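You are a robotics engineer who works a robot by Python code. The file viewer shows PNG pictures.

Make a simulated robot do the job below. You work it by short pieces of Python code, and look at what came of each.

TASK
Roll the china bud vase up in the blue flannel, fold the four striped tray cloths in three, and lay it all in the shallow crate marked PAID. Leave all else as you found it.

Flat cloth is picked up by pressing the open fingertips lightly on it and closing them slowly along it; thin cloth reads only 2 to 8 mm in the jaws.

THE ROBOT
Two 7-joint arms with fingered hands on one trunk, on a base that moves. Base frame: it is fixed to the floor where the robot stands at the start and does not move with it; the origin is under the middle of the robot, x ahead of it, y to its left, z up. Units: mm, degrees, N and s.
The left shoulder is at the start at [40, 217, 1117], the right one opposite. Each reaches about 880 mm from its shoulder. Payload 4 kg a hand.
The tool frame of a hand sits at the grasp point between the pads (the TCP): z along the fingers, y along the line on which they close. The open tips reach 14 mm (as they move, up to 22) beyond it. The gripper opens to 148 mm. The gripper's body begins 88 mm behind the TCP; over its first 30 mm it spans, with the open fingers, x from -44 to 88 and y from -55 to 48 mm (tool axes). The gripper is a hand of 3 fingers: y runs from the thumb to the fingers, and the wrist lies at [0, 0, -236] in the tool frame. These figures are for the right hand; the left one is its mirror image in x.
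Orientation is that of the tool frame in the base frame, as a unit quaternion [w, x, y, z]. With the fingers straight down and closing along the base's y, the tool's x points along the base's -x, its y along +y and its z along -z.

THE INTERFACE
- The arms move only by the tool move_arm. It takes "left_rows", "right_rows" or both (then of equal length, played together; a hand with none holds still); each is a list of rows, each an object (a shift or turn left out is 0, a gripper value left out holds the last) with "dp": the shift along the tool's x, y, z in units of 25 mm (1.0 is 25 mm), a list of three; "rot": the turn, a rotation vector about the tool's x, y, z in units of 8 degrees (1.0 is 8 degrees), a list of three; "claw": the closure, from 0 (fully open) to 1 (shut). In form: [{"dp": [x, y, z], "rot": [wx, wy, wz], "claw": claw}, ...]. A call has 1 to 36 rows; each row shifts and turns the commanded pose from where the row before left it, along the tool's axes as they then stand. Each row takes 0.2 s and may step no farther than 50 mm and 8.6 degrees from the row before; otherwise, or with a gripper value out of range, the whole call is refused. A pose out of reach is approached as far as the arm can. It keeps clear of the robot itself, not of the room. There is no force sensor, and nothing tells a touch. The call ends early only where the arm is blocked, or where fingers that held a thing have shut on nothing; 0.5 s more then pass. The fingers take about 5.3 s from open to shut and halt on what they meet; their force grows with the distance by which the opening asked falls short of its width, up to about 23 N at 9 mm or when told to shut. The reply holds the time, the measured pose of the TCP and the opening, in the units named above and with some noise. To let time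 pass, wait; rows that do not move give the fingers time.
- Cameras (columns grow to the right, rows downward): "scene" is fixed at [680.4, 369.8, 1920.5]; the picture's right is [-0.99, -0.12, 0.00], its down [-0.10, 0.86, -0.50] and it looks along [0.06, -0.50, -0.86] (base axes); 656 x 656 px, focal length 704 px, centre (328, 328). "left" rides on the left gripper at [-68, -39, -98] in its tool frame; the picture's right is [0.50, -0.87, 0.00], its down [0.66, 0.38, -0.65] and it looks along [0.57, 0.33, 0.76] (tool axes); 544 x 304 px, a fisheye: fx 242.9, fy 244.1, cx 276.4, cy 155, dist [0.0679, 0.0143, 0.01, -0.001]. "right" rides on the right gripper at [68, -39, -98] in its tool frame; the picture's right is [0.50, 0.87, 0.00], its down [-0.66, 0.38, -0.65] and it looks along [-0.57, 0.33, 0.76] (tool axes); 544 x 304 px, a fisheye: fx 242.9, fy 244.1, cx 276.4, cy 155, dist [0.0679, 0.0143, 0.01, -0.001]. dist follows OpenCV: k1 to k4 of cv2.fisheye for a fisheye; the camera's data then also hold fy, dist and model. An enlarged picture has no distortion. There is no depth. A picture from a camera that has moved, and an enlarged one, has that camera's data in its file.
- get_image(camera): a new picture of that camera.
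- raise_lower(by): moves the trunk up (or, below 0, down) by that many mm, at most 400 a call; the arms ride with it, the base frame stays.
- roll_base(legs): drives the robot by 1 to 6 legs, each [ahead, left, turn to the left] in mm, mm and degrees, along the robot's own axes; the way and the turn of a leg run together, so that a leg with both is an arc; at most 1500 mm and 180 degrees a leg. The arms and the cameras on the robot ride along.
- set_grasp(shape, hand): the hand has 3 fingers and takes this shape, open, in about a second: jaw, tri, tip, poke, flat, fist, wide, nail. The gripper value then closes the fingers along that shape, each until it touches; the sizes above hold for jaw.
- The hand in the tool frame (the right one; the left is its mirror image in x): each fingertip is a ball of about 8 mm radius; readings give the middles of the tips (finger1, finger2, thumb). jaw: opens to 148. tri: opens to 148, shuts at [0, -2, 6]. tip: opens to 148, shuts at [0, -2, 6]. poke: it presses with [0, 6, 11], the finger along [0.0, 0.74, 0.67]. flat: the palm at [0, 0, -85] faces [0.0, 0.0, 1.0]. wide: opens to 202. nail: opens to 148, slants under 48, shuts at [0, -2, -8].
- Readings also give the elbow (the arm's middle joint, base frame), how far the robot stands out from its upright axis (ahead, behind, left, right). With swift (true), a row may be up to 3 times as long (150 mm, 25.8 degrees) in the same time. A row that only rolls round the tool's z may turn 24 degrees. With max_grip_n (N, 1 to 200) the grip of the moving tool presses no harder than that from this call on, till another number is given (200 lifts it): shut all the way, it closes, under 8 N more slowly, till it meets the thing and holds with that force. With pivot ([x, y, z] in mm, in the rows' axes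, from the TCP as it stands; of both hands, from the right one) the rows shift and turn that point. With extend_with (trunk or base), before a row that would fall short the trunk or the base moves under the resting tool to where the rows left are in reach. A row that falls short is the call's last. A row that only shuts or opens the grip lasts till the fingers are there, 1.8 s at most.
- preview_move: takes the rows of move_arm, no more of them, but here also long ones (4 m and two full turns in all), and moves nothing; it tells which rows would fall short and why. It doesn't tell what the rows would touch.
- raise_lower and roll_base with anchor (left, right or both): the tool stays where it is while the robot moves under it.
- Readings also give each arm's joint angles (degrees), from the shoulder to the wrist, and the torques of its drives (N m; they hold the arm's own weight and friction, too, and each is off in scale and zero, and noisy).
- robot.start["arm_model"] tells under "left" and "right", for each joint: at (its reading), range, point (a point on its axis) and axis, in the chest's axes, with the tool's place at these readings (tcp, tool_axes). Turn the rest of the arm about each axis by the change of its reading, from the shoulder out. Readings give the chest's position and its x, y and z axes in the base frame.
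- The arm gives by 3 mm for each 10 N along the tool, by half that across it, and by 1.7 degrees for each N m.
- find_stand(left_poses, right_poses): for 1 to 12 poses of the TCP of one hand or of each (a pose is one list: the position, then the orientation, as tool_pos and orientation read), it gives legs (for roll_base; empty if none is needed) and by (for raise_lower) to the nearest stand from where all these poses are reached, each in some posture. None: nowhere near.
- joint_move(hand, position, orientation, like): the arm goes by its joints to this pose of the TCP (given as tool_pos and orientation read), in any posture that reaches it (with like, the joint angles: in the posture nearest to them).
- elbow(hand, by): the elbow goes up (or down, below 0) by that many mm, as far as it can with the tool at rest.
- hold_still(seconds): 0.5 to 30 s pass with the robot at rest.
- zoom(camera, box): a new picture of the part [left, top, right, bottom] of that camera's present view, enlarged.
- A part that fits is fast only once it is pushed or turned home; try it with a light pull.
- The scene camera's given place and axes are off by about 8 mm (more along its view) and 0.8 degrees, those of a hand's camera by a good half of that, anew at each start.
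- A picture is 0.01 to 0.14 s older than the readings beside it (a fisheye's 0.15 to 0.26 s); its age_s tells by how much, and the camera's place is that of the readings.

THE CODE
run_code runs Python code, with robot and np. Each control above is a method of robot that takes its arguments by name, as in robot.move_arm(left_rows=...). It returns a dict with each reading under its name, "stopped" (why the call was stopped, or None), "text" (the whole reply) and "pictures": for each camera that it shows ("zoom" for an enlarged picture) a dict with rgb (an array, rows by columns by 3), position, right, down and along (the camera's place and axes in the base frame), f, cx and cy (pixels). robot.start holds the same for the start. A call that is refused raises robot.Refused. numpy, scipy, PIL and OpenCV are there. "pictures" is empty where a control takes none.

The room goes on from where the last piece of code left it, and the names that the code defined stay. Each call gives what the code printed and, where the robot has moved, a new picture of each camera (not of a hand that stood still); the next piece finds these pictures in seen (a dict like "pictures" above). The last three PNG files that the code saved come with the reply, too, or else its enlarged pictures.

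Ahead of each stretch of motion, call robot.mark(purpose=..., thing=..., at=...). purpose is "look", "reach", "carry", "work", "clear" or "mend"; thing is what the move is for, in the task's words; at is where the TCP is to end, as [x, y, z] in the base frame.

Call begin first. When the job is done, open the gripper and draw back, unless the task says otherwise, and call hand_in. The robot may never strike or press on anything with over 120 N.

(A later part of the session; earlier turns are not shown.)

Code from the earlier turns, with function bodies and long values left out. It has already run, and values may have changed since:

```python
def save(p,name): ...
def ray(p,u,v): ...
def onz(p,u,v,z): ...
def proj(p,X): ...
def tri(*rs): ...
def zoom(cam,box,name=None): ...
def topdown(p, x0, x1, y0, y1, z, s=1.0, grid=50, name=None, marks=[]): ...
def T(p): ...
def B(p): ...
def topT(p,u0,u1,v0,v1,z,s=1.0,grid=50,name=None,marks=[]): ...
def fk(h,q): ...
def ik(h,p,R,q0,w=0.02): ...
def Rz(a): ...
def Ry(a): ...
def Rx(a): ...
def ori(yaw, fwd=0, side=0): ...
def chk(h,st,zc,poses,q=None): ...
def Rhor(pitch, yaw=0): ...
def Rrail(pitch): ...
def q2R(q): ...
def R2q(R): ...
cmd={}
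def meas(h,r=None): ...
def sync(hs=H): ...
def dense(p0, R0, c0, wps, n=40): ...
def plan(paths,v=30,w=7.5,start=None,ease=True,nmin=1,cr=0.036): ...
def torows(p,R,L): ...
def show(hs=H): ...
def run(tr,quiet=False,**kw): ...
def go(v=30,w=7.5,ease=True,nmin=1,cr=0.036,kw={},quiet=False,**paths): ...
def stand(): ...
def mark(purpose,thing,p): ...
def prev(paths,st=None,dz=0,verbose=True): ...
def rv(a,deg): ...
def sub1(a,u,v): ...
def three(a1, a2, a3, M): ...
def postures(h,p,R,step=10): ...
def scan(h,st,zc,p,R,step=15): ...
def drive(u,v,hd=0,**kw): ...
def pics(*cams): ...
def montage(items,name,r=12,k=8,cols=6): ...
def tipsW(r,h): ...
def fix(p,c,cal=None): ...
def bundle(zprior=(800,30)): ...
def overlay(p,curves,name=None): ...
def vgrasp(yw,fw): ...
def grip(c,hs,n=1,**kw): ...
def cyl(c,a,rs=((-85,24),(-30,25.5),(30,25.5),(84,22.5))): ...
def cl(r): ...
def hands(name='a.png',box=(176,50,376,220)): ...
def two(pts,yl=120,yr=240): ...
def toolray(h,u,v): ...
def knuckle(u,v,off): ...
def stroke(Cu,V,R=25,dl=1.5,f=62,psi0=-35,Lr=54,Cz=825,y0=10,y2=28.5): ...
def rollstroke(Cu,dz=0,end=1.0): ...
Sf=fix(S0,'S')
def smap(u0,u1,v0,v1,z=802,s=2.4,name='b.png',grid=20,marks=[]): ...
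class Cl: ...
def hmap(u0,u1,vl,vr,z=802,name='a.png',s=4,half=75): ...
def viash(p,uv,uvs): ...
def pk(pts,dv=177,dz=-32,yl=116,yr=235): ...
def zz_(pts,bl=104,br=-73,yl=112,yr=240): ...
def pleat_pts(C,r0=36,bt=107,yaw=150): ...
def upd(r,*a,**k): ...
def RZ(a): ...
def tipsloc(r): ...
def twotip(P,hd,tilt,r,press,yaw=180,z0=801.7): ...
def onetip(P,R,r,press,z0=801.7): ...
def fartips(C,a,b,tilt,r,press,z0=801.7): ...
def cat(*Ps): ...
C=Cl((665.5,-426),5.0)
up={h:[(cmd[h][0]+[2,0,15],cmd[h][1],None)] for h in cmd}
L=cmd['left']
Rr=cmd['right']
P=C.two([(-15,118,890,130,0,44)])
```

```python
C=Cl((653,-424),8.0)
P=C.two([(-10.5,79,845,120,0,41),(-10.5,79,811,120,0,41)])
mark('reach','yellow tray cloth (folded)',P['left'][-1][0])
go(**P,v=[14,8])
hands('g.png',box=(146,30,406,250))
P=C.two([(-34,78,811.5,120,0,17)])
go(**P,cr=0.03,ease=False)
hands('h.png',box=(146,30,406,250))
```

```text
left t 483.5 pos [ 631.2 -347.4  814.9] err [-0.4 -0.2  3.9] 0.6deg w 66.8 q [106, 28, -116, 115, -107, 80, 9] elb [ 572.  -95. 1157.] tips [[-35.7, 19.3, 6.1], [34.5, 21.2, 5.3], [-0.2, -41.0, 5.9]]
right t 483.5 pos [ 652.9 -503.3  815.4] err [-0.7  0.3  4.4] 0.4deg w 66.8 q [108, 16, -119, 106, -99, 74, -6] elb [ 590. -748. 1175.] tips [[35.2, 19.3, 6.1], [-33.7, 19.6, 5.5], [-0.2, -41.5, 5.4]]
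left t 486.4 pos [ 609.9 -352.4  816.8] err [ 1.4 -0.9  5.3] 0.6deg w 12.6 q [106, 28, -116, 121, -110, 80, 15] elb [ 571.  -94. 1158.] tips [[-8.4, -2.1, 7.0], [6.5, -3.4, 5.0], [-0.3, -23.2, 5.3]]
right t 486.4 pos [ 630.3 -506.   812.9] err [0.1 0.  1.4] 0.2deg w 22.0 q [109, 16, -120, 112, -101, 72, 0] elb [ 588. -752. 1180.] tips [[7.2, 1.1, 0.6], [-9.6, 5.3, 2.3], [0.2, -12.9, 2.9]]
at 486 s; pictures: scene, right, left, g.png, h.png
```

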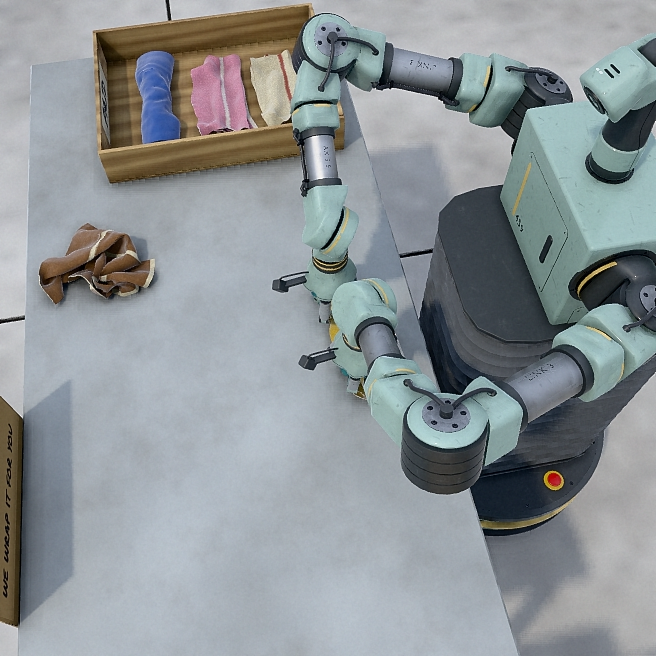

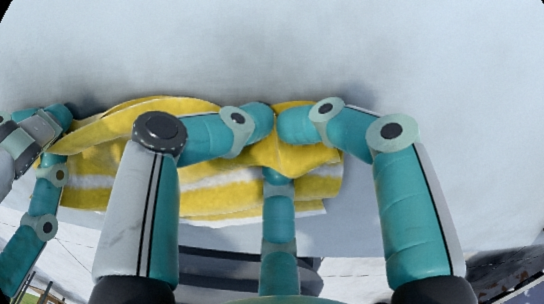

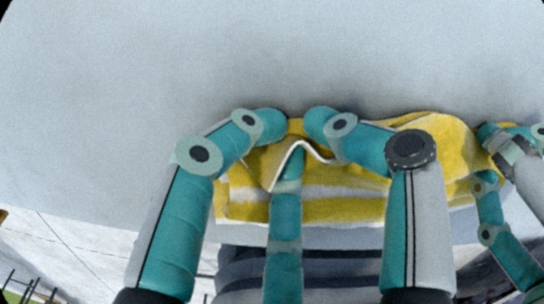

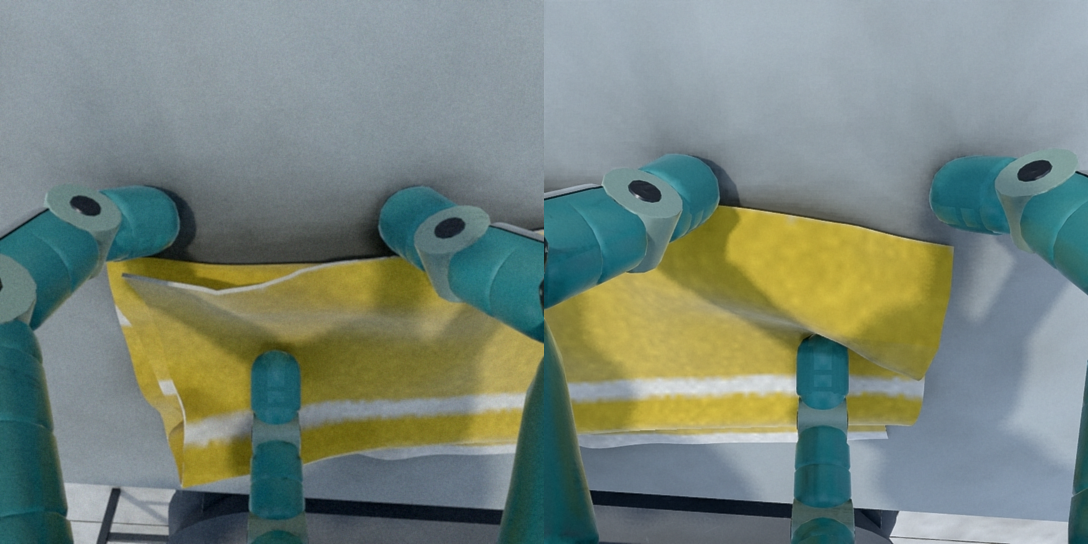

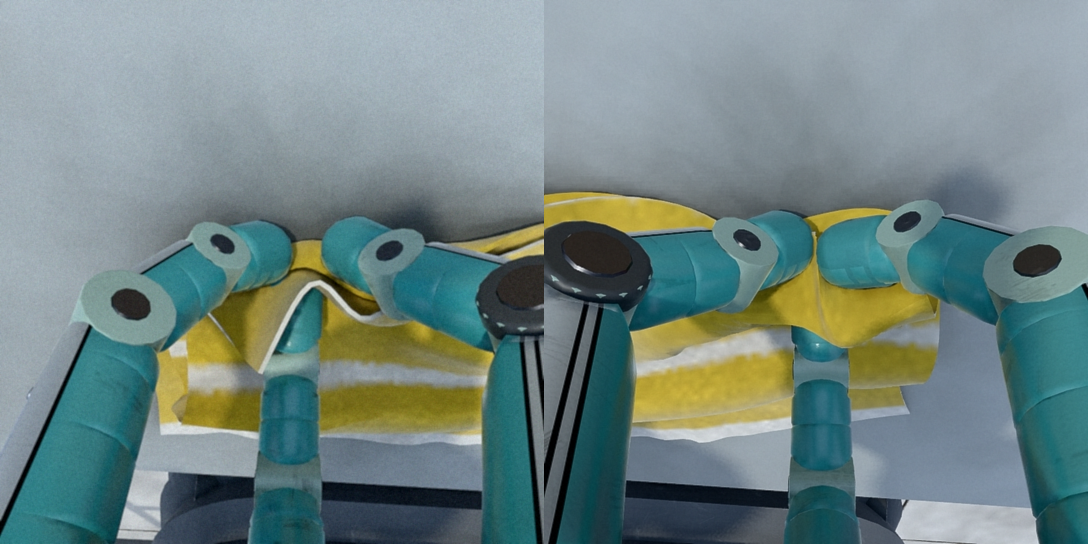

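```python
P=C.two([(-36,78,812.5,120,0,None)])
for h in P: P[h]=[(p,R,1) for p,R,c in P[h]]
go(**P,cr=0.03,ease=False)
P=C.two([(-36,78,852,120,0,None)])
mark('carry','yellow tray cloth (folded)',P['left'][-1][0])
go(**P,v=10)
hands('h.png',box=(146,30,406,250))
zoom('scene',(300,330,430,460),'z.png')
```

```text
left t 487.8 pos [ 607.9 -351.6  815.5] err [1.4 0.2 3. ] 0.3deg w 10.5 q [106, 28, -116, 121, -110, 80, 15] elb [ 571.  -94. 1158.] tips [[-8.6, -0.2, 5.6], [6.2, -0.9, 5.4], [-0.1, -15.0, 4.3]]
right t 487.8 pos [ 628.6 -506.4  813.5] err [ 0.4 -0.1  1. ] 0.1deg w 18.9 q [109, 16, -120, 112, -101, 72, 0] elb [ 588. -752. 1181.] tips [[7.2, 1.1, 0.6], [-9.6, 5.3, 2.3], [0.8, -11.0, 3.1]]
left t 489.4 pos [ 606.6 -351.4  851.4] err [ 0.1  0.3 -0.6] 0.3deg w 9.8 q [110, 29, -113, 122, -105, 83, 12] elb [ 563.  -91. 1181.] tips [[-8.6, -0.2, 5.6], [6.2, -0.9, 5.4], [-0.1, -15.0, 4.3]]
right t 489.4 pos [ 628.1 -506.7  851.5] err [-0.1 -0.4 -0.5] 0.2deg w 18.2 q [113, 17, -118, 112, -97, 75, -3] elb [ 578. -757. 1205.] tips [[7.2, 1.1, 0.6], [-9.5, 5.5, 3.2], [0.8, -11.0, 3.1]]
at 489 s; pictures: scene, right, left, h.png, z.png
```

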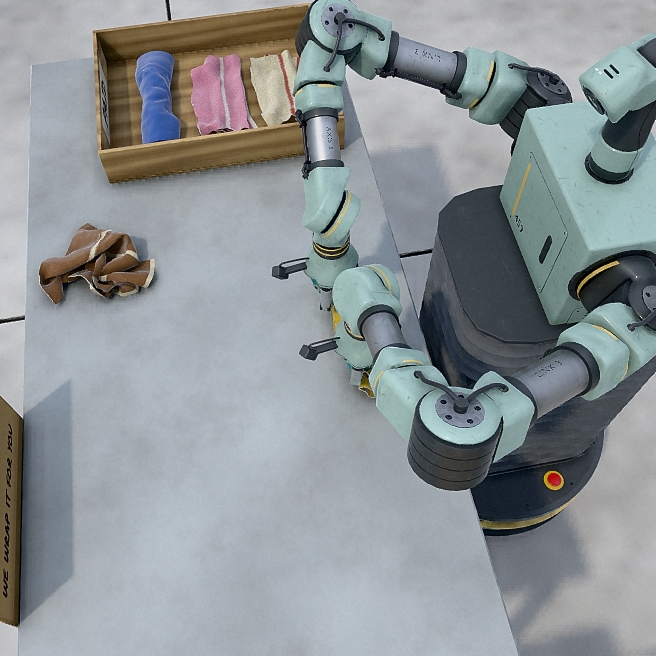

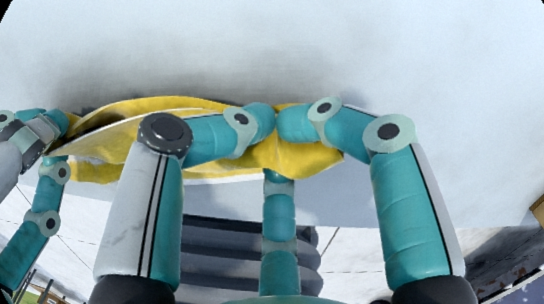

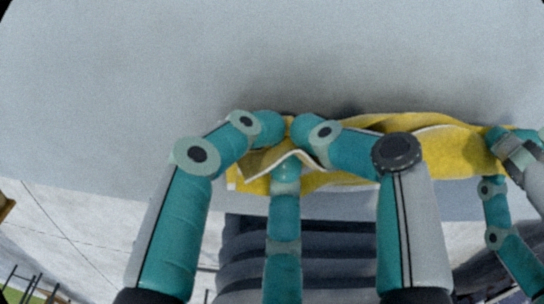

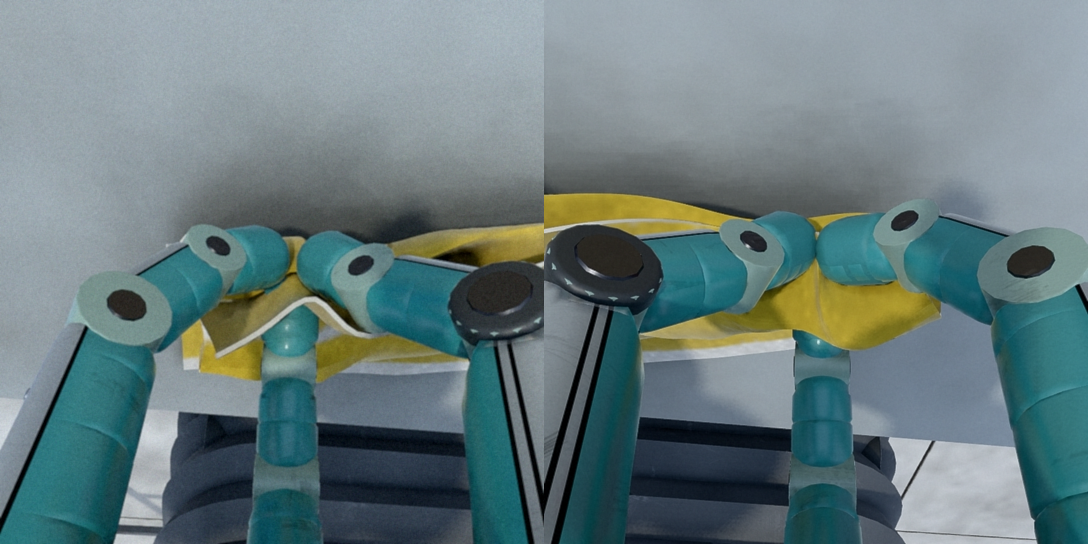

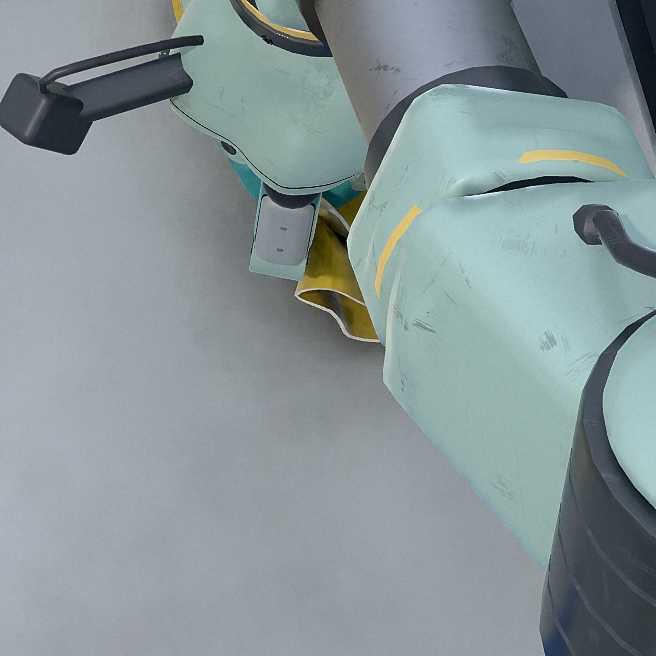

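```python
C=Cl((690,-455),0)
P=C.two([(-50,78,920,120,-3,None),(0,78,1025,120,-10,None)])
mark('carry','yellow tray cloth (folded)',np.array([800,-1012,845.]))
go(**P,v=22)
zoom('scene',(220,250,420,450),'z.png')
hands('h.png',box=(96,10,456,300))
```

```text
left t 492.5 pos [ 690.1 -377.  1024.5] err [ 0.1  0.  -0.5] 0.3deg w 9.8 q [123, 17, -112, 81, -85, 111, -40] elb [ 549. -160. 1265.] tips [[-8.6, -0.2, 5.6], [6.2, -0.9, 5.4], [-0.1, -15.0, 4.3]]
right t 492.5 pos [ 690.  -533.9 1024.8] err [-0.  -0.9 -0.2] 0.1deg w 17.8 q [126, 16, -116, 81, -80, 107, -40] elb [ 543. -747. 1278.] tips [[7.2, 1.1, 0.6], [-9.5, 5.5, 3.2], [0.8, -11.0, 3.1]]
at 493 s; pictures: scene, right, left, z.png, h.png
```

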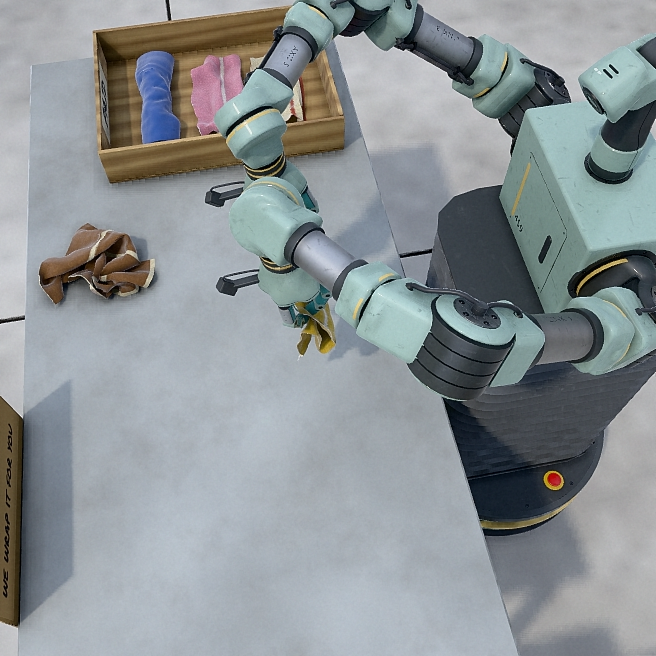

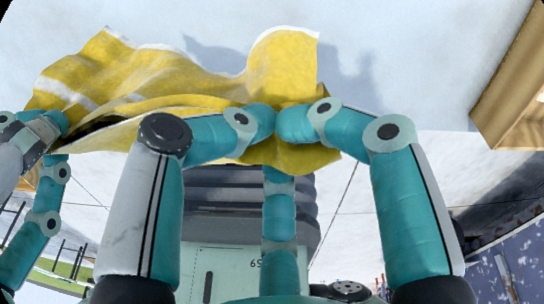

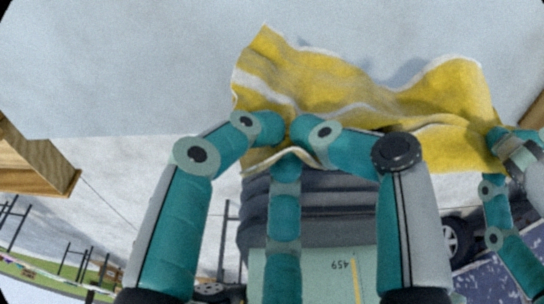

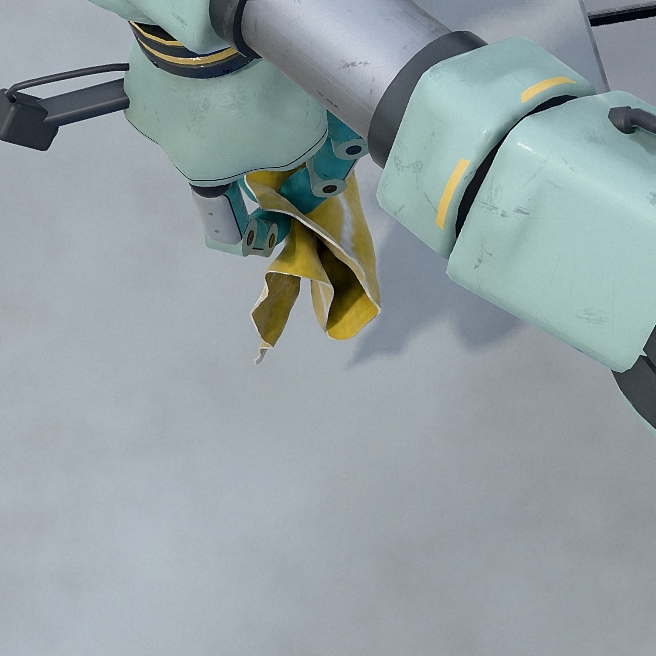

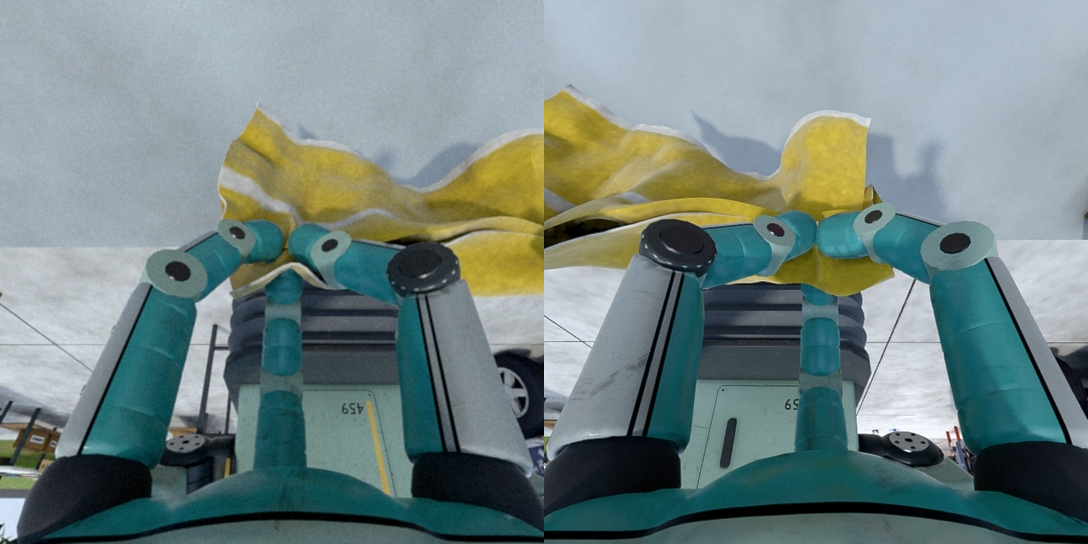

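```python
pl=fix(seen['left'],'L'); pr=fix(seen['right'],'R')
for a,b in [((265,23),(107,27)),((481,66),(319,31)),((372,80),(232,77))]:
    x=tri(ray(pl,*a),ray(pr,*b)); print(T(x[0]),x[1])
for uv in [(258,362),(340,338),(380,305)]:
    print([T(onz(Sf,220+uv[0]*200/656,250+uv[1]*200/656,zz)).round() for zz in (900,925,950)])
```

```text
[ 707.3 -365.8  893.7] [np.float64(0.6326035963390509), np.float64(0.6326035963392145)]
[ 704.5 -563.5  935.2] [np.float64(1.8310243010061282), np.float64(1.8310243010064147)]
[ 638.  -484.   883.3] [np.float64(4.259303002766829), np.float64(4.25930300276682)]
[array([ 708., -362.,  900.]), array([ 709., -349.,  925.]), array([ 710., -336.,  950.])]
[array([ 666., -368.,  900.]), array([ 668., -355.,  925.]), array([ 670., -342.,  950.])]
[array([ 642., -383.,  900.]), array([ 645., -369.,  925.]), array([ 648., -356.,  950.])]
at 493 s; pictures: none, as the robot has not moved
```

```python
C=Cl((585,-459),0)
P=C.two([(0,78,1040,120,-8,None)])
C3=Cl((490,-1088),0)
P2=C3.two([(0,78,965,120,-8,None),(50,78,950,120,-10,None),(110,78,915,120,-12,None),(160,78,872,120,-10,None),(188,78,848,120,-4,None)])
t=prev(P)
print(prev(P2,st=(110,-1090),verbose=False)[:300])
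mark('carry','yellow tray cloth (folded)',C3.p(188,78,845))
go(**P,v=25)
drive(112,-1090)
sync()
go(**{h:P2[h][:2] for h in P2},v=[22,16])
zoom('scene',(230,0,430,200),'z.png')
hands('h.png',box=(96,10,456,300))
```

```text
every row is in reach
every row is in reach
left t 494.3 pos [ 584.9 -380.4 1039.3] err [-0.1  0.6 -0.7] 0.2deg w 9.8 q [128, 24, -104, 106, -81, 104, -18] elb [ 519. -117. 1288.] tips [[-8.6, -0.2, 5.6], [6.2, -0.9, 5.4], [-0.1, -15.0, 4.3]]
right t 494.3 pos [ 585.1 -538.  1039.9] err [ 0.1 -1.  -0.1] 0.4deg w 17.8 q [132, 24, -110, 106, -76, 99, -19] elb [ 506. -796. 1305.] tips [[7.2, 1.1, 0.6], [-9.5, 5.5, 3.2], [0.8, -11.0, 3.1]]
stand [  114.9 -1090.3     0.4] [500.0, 280.0, 410.0, 410.0]
left t 500.9 pos [  540.2 -1009.4   950. ] err [0.2 0.6 0. ] 0.4deg w 9.8 q [118, 23, -109, 102, -86, 97, -19] elb [ 464. -756. 1232.] tips [[-8.6, -0.2, 5.6], [6.2, -0.9, 5.4], [-0.1, -15.0, 4.3]]
right t 500.9 pos [  539.8 -1165.8   950.1] err [-0.2  0.2  0.1] 0.4deg w 17.8 q [121, 22, -114, 103, -81, 92, -18] elb [  463. -1415.  1250.] tips [[7.2, 1.1, 0.6], [-9.5, 5.5, 3.2], [0.8, -11.0, 3.1]]
at 501 s; pictures: scene, right, left, z.png, h.png
```

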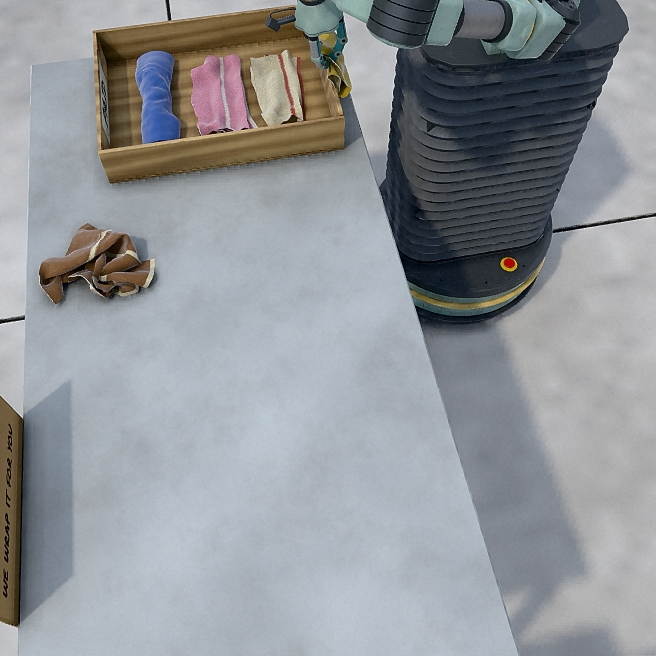

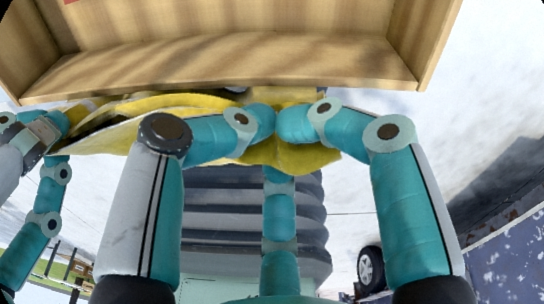

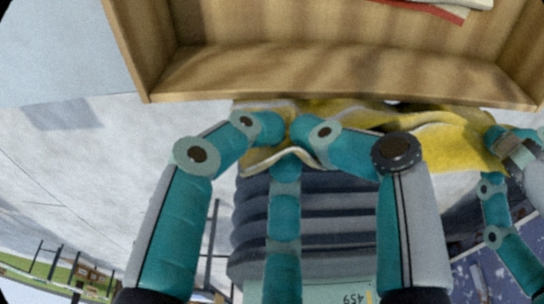

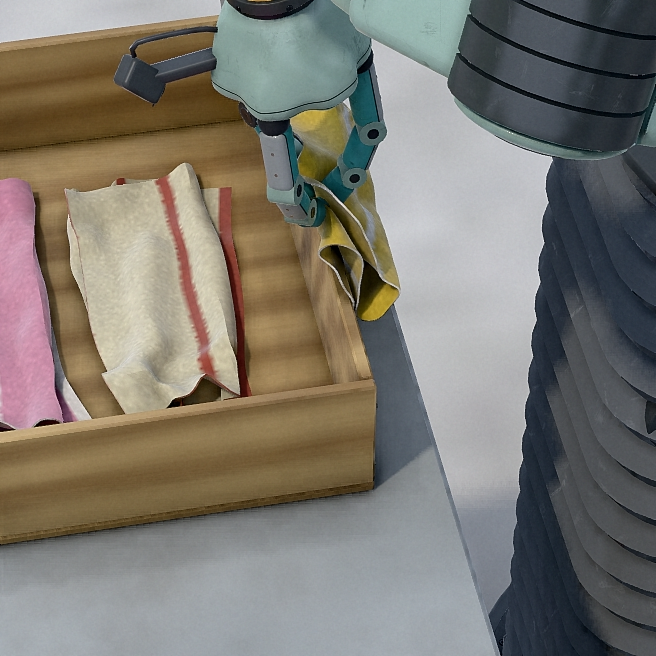

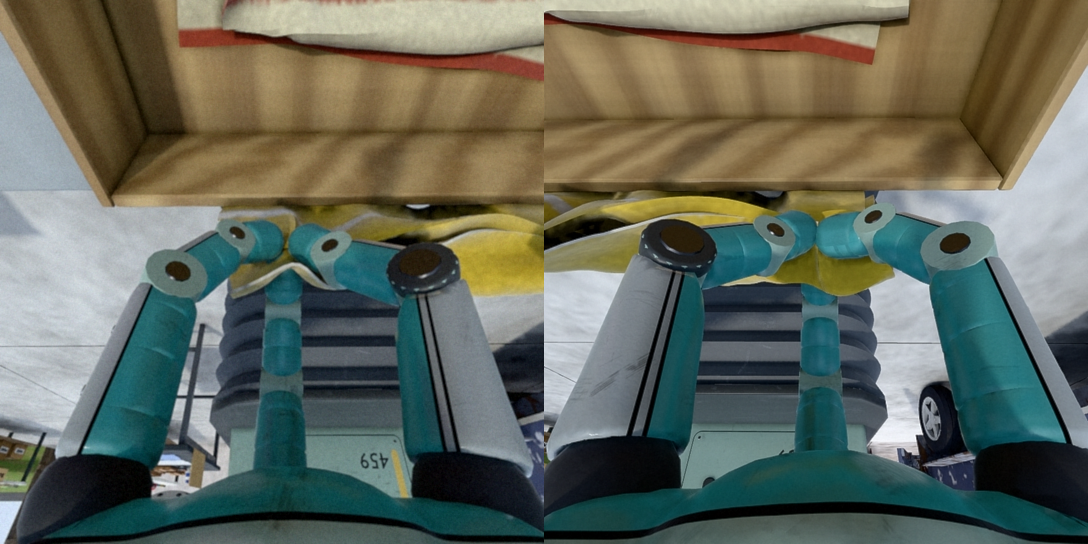

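```python
P=C3.two([(105,78,918,120,-10,None),(150,78,878,120,-8,None),(182,78,850,120,-4,None)])
go(**P,v=[14,12,9])
zoom('scene',(200,0,380,180),'z.png')
hands('h.png',box=(96,10,456,300))
```

```text
left t 505.0 pos [  672.8 -1009.7   850. ] err [0.8 0.3 0. ] 0.2deg w 9.8 q [105, 14, -116, 76, -94, 90, -33] elb [ 505. -806. 1159.] tips [[-8.6, -0.2, 5.6], [6.2, -0.9, 5.4], [-0.1, -15.0, 4.3]]
right t 505.0 pos [  672.1 -1165.6   850. ] err [0.1 0.4 0. ] 0.1deg w 17.8 q [107, 14, -120, 77, -88, 86, -31] elb [  507. -1366.  1172.] tips [[7.2, 1.1, 0.6], [-9.5, 5.5, 3.2], [0.8, -11.0, 3.1]]
at 505 s; pictures: scene, right, left, z.png, h.png
```

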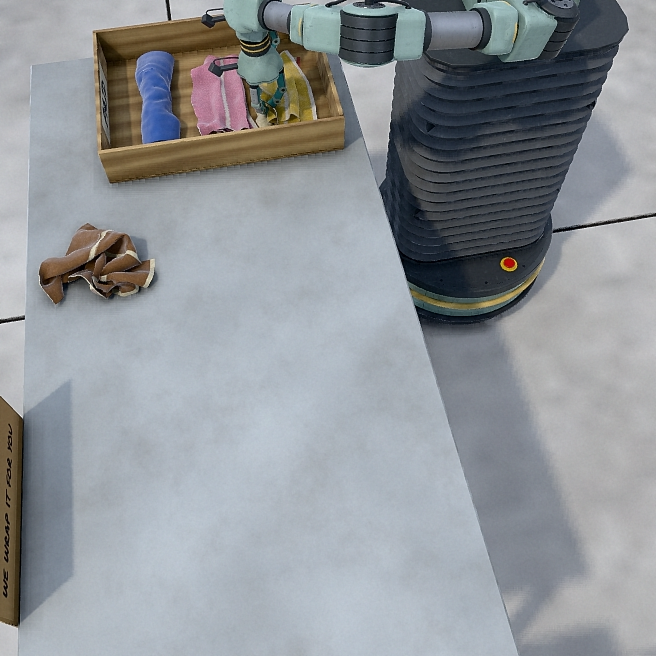

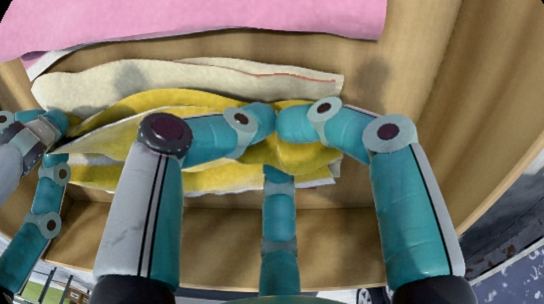

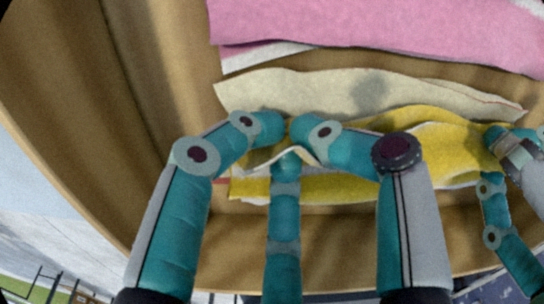

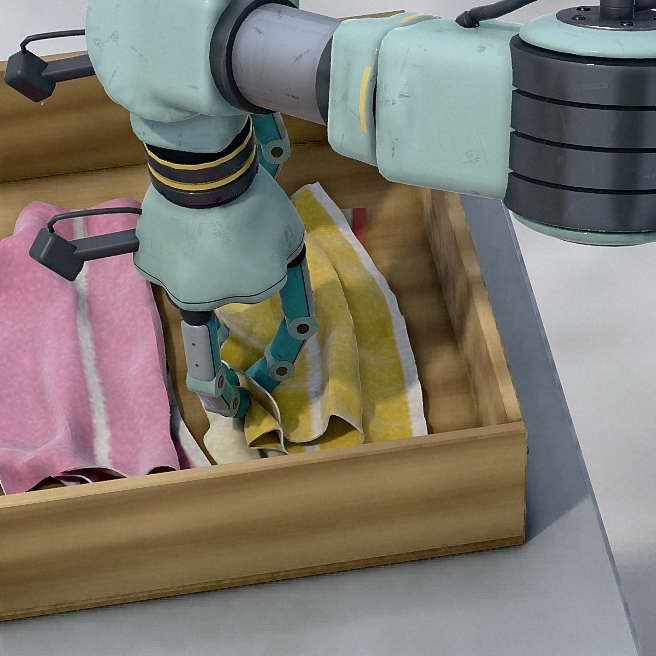

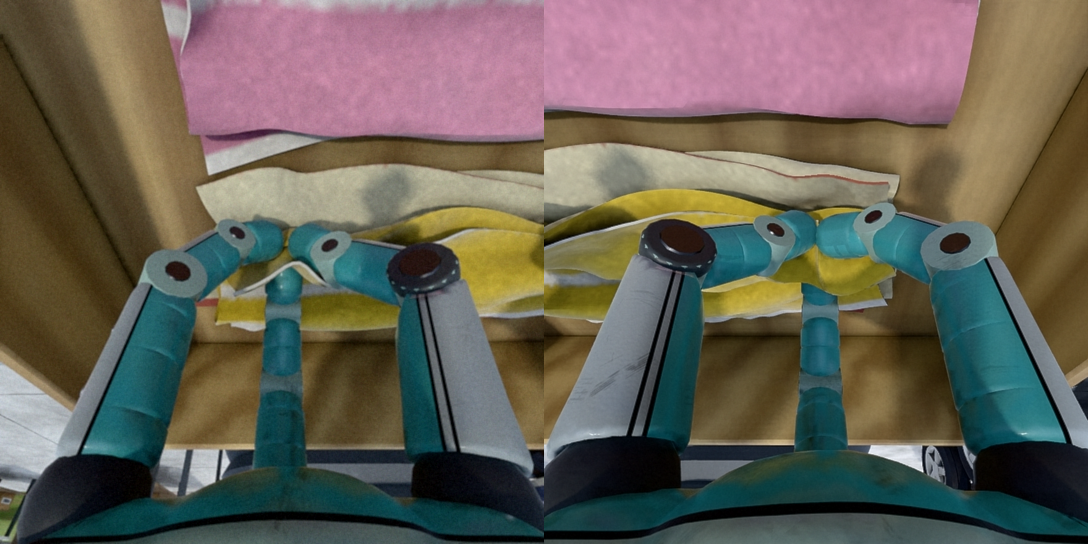

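```python
mark('clear','yellow tray cloth (folded)',C3.p(210,92,852))
P=C3.two([(188,79,842,120,5,None)])
go(**P,v=6)
P=C3.two([(190,80,842,120,9,13),(205,92,851,120,18,30)])
go(**P,cr=0.05,v=7,ease=False)
hands('h.png',box=(96,10,456,300))
zoom('scene',(200,0,380,180),'z.png')
```

```text
left t 506.4 pos [  678.7 -1008.8   842.7] err [0.7 0.2 0.7] 0.4deg w 9.8 q [105, 17, -115, 85, -101, 81, -20] elb [ 500. -788. 1162.] tips [[-8.6, -0.2, 5.6], [6.2, -0.9, 5.4], [-0.1, -15.0, 4.3]]
right t 506.4 pos [  678.1 -1166.1   842.1] err [0.1 0.9 0.1] 0.2deg w 17.8 q [109, 16, -122, 86, -94, 75, -18] elb [  501. -1380.  1181.] tips [[7.2, 1.1, 0.6], [-9.5, 5.5, 3.2], [0.8, -11.0, 3.1]]
left t 508.3 pos [ 695.5 -996.   851.4] err [0.5 0.  0.4] 0.3deg w 44.1 q [108, 21, -118, 96, -113, 73, -5] elb [ 490. -766. 1176.] tips [[-26.1, 14.2, 6.7], [26.1, 15.2, 6.3], [-0.4, -29.7, 6.0]]
right t 508.3 pos [  694.7 -1179.3   850.9] err [-0.3  0.7 -0.1] 0.2deg w 43.0 q [112, 19, -124, 97, -108, 67, -1] elb [  493. -1400.  1196.] tips [[26.1, 15.3, 6.0], [-25.8, 14.9, 5.8], [0.2, -30.3, 5.1]]
at 509 s; pictures: scene, right, left, h.png, z.png
```

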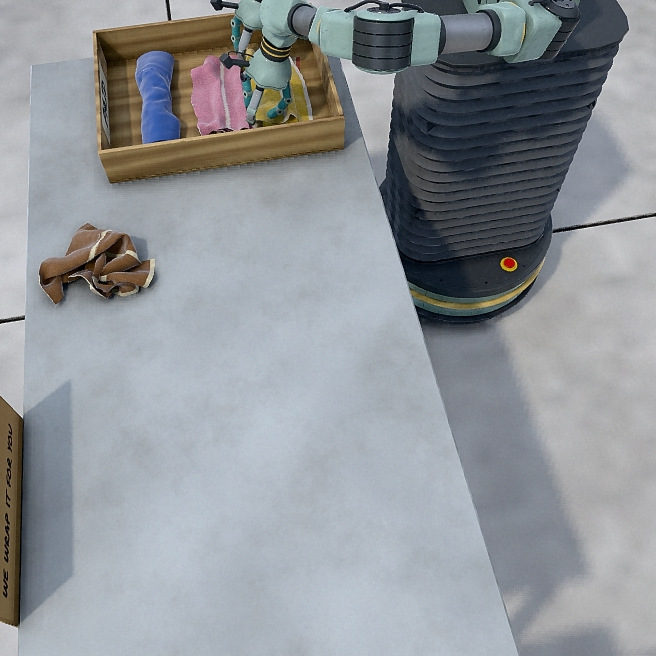

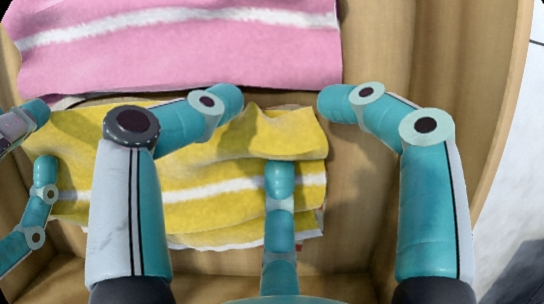

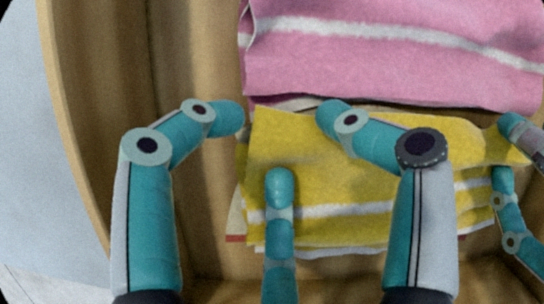

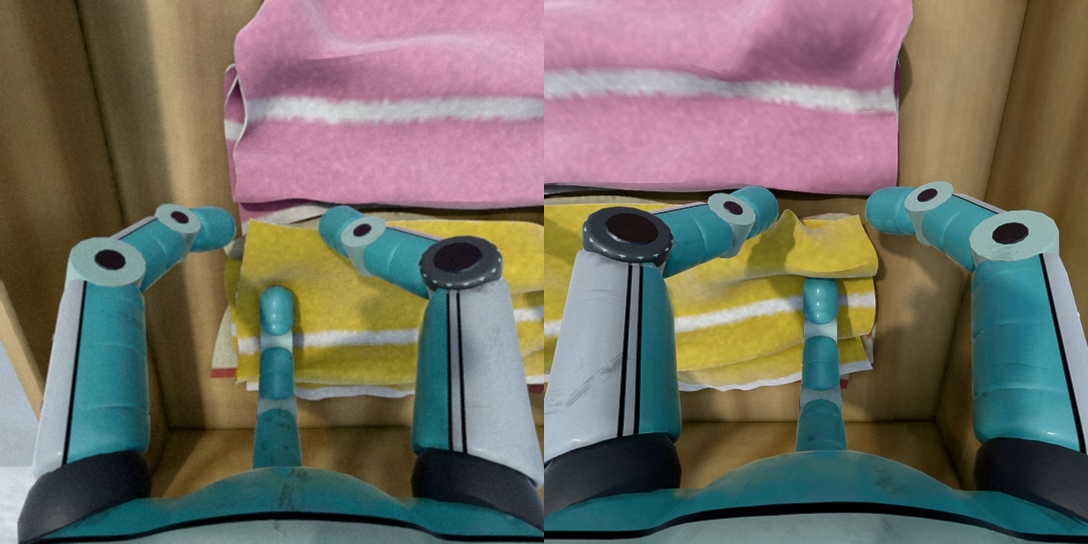

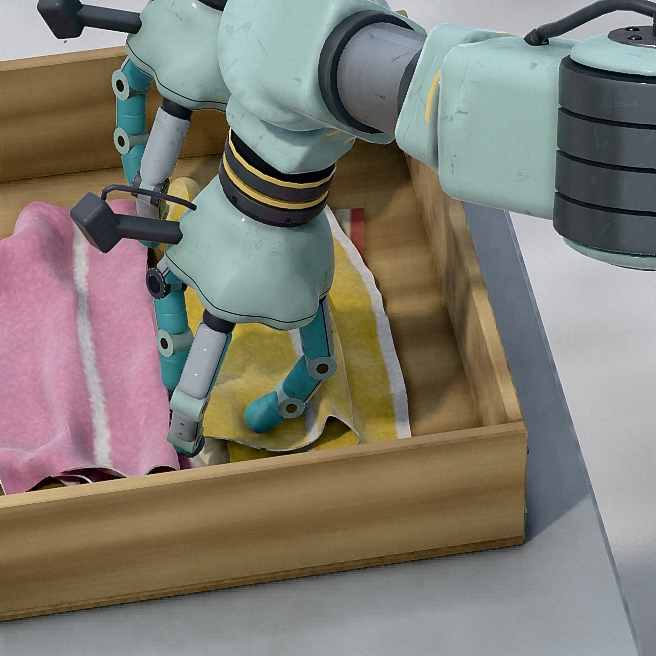

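```python
L=cmd['left'];Rr=cmd['right']
go(left=[(L[0]+[2,0,12],None,None),(L[0]+[4,0,35],None,None),(np.array([690,-996,950.]),ori(120,10),None)],
   right=[(Rr[0]+[22,0,2],None,None),(Rr[0]+[28,0,30],None,None),(np.array([690,-1180,950.]),ori(240,10),None)],v=[8,14,25])
hmap(540,740,-1040,-1140,z=822,name='a.png',s=2.5,half=110)
zoom('scene',(210,20,350,160),'z.png')
```

```text
left t 511.5 pos [ 690.5 -996.1  949.9] err [ 0.5 -0.1 -0.1] 0.4deg w 44.1 q [117, 19, -115, 86, -98, 86, -25] elb [ 474. -777. 1229.] tips [[-26.1, 14.2, 6.7], [26.1, 15.2, 6.3], [-0.4, -29.7, 6.0]]
right t 511.5 pos [  690.2 -1179.9   949.8] err [ 0.2  0.1 -0.2] 0.3deg w 43.0 q [120, 18, -120, 87, -92, 82, -23] elb [  473. -1395.  1244.] tips [[26.1, 15.3, 6.0], [-25.8, 14.9, 5.8], [0.2, -30.3, 5.1]]
at 512 s; pictures: scene, right, left, a.png, z.png
```

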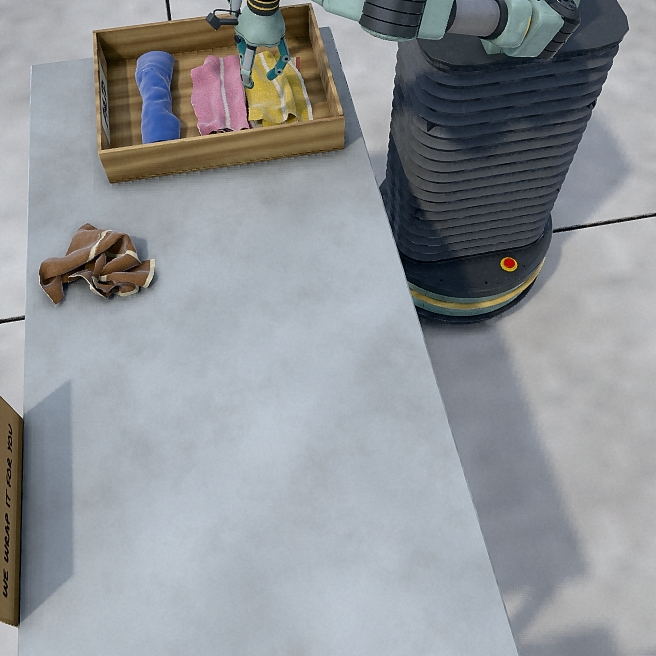

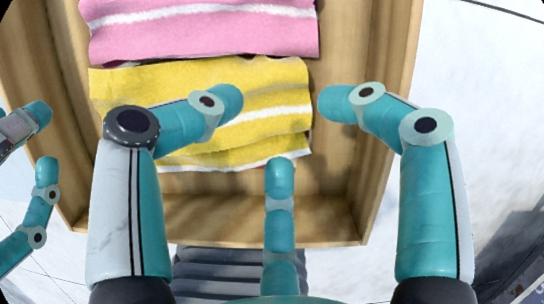

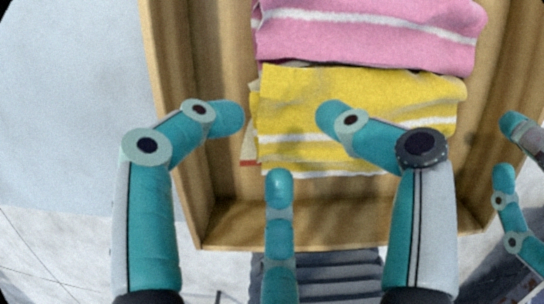

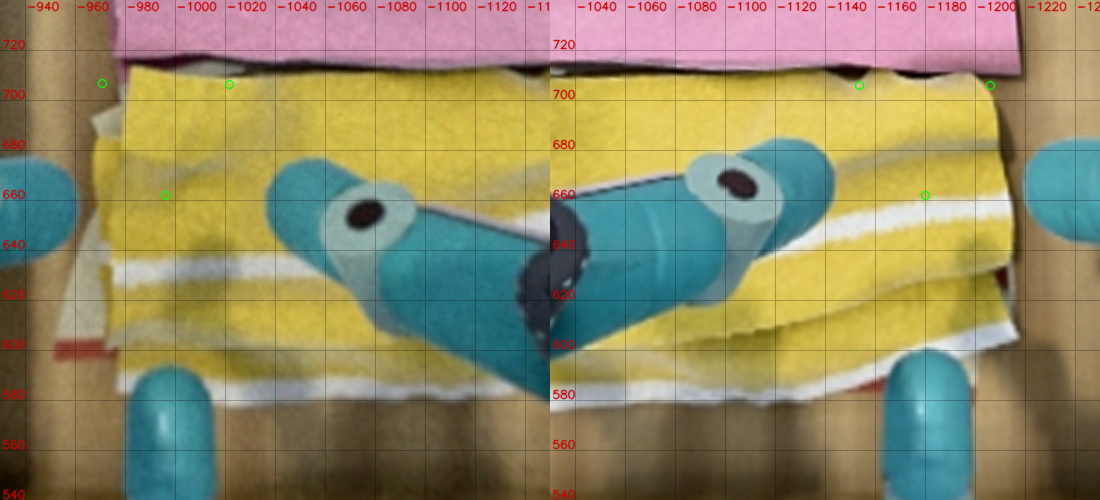

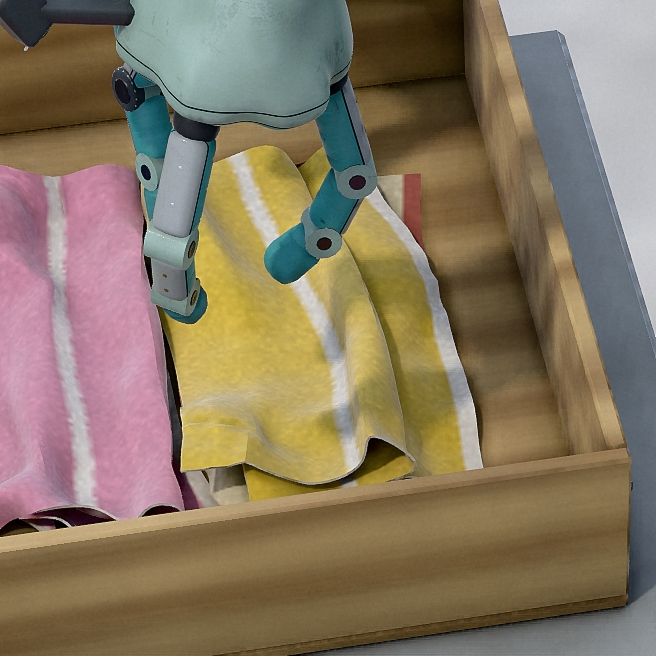

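```python
a=zoom('right',(220,30,340,190),'z.png')
b=zoom('left',(380,50,490,190),'y.png')
c=zoom('scene',(240,40,320,135),'x.png')
```

```text
at 512 s; pictures: z.png, y.png, x.png
```

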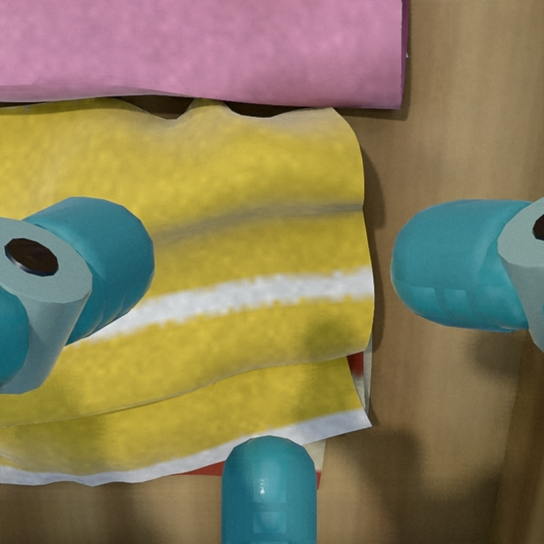

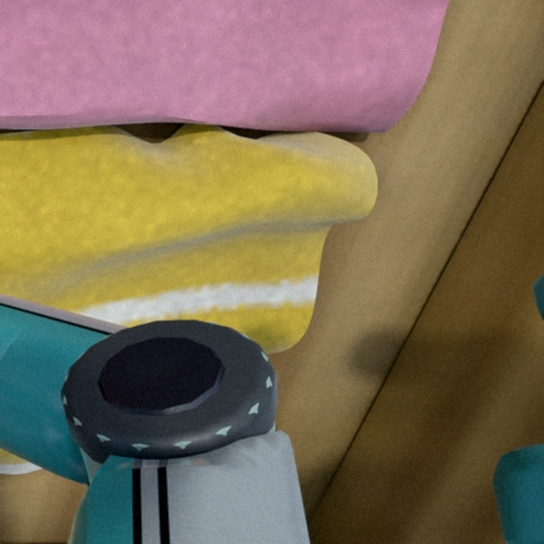

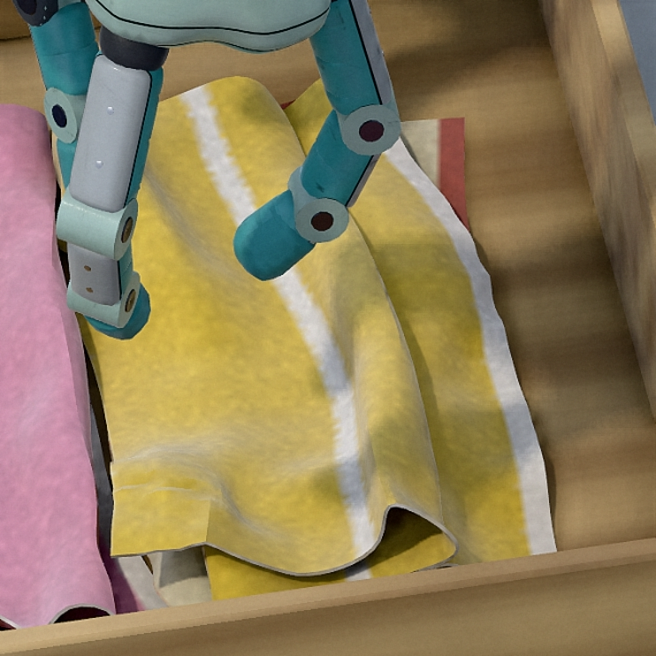

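```python
pa=fix(a,'R');pb=fix(b,'L')
for u,v in [((372,283),(318,292)),((362,207),(330,226)),((355,135),(376,178)),((365,350),(290,345))]:
    x=tri(ray(pa,*u),ray(pb,*v)); print(T(x[0]),x[1])
```

```text
[  659.1 -1213.8   825.9] [np.float64(0.21604739881371962), np.float64(0.21604739881349863)]
[  682.2 -1209.2   824.2] [np.float64(0.2672239304536879), np.float64(0.2672239304533506)]
[  703.  -1204.    838.1] [np.float64(2.4681426626143548), np.float64(2.4681426626144987)]
[  637.4 -1213.2   825.6] [np.float64(1.6611342593745138), np.float64(1.6611342593744562)]
at 512 s; pictures: none, as the robot has not moved
```

```python
RL=ori(120,20);RR=ori(240,20)
def tp(U,V,zb,R): 
    p,R,c=onetip((U,V),R,30,0,z0=zb); return (p,R,None)
mark('work','yellow tray cloth (smooth flat)',tp(625,-1005,815,RL)[0])
go(left=[tp(650,-1005,850,RL),tp(644,-1005,815,RL),tp(626,-1005,815,RL),tp(622,-1005,845,RL)],
   right=[tp(672,-1180,850,RR),tp(666,-1180,815.5,RR),tp(638,-1180,815.5,RR),tp(634,-1180,845,RR)],v=[25,9,6,12])
mark('clear','yellow tray cloth',np.array([680,-996,950.]))
go(left=[(np.array([680,-996,950.]),ori(120,12),None)],right=[(np.array([680,-1180,950.]),ori(240,12),None)],v=28)
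hmap(540,740,-1040,-1140,z=822,name='a.png',s=2.5,half=110)
zoom('scene',(210,20,350,160),'z.png')
```

```text
left t 515.4 pos [  648.4 -1004.4   868.9] err [0.3 0.6 0. ] 0.4deg w 44.1 q [113, 22, -118, 109, -118, 74, 7] elb [ 479. -759. 1200.] tips [[-26.1, 14.2, 6.7], [26.1, 15.2, 6.3], [-0.4, -29.7, 6.0]]
right t 515.4 pos [  660.2 -1179.2   868.2] err [ 0.1  0.8 -0.7] 0.3deg w 43.0 q [116, 21, -124, 107, -112, 68, 7] elb [  480. -1410.  1218.] tips [[26.1, 15.3, 6.0], [-25.8, 14.9, 5.8], [0.2, -30.3, 5.1]]
left t 516.9 pos [ 679.9 -995.7  950.2] err [-0.1  0.3  0.2] 0.2deg w 44.1 q [118, 20, -115, 91, -98, 84, -20] elb [ 468. -769. 1235.] tips [[-26.1, 14.2, 6.7], [26.1, 15.2, 6.3], [-0.4, -29.7, 6.0]]
right t 516.9 pos [  679.5 -1179.2   949.4] err [-0.5  0.8 -0.6] 0.1deg w 43.0 q [122, 19, -120, 92, -94, 79, -18] elb [  467. -1400.  1250.] tips [[26.1, 15.3, 6.0], [-25.8, 14.9, 5.8], [0.2, -30.3, 5.1]]
at 517 s; pictures: scene, right, left, a.png, z.png
```

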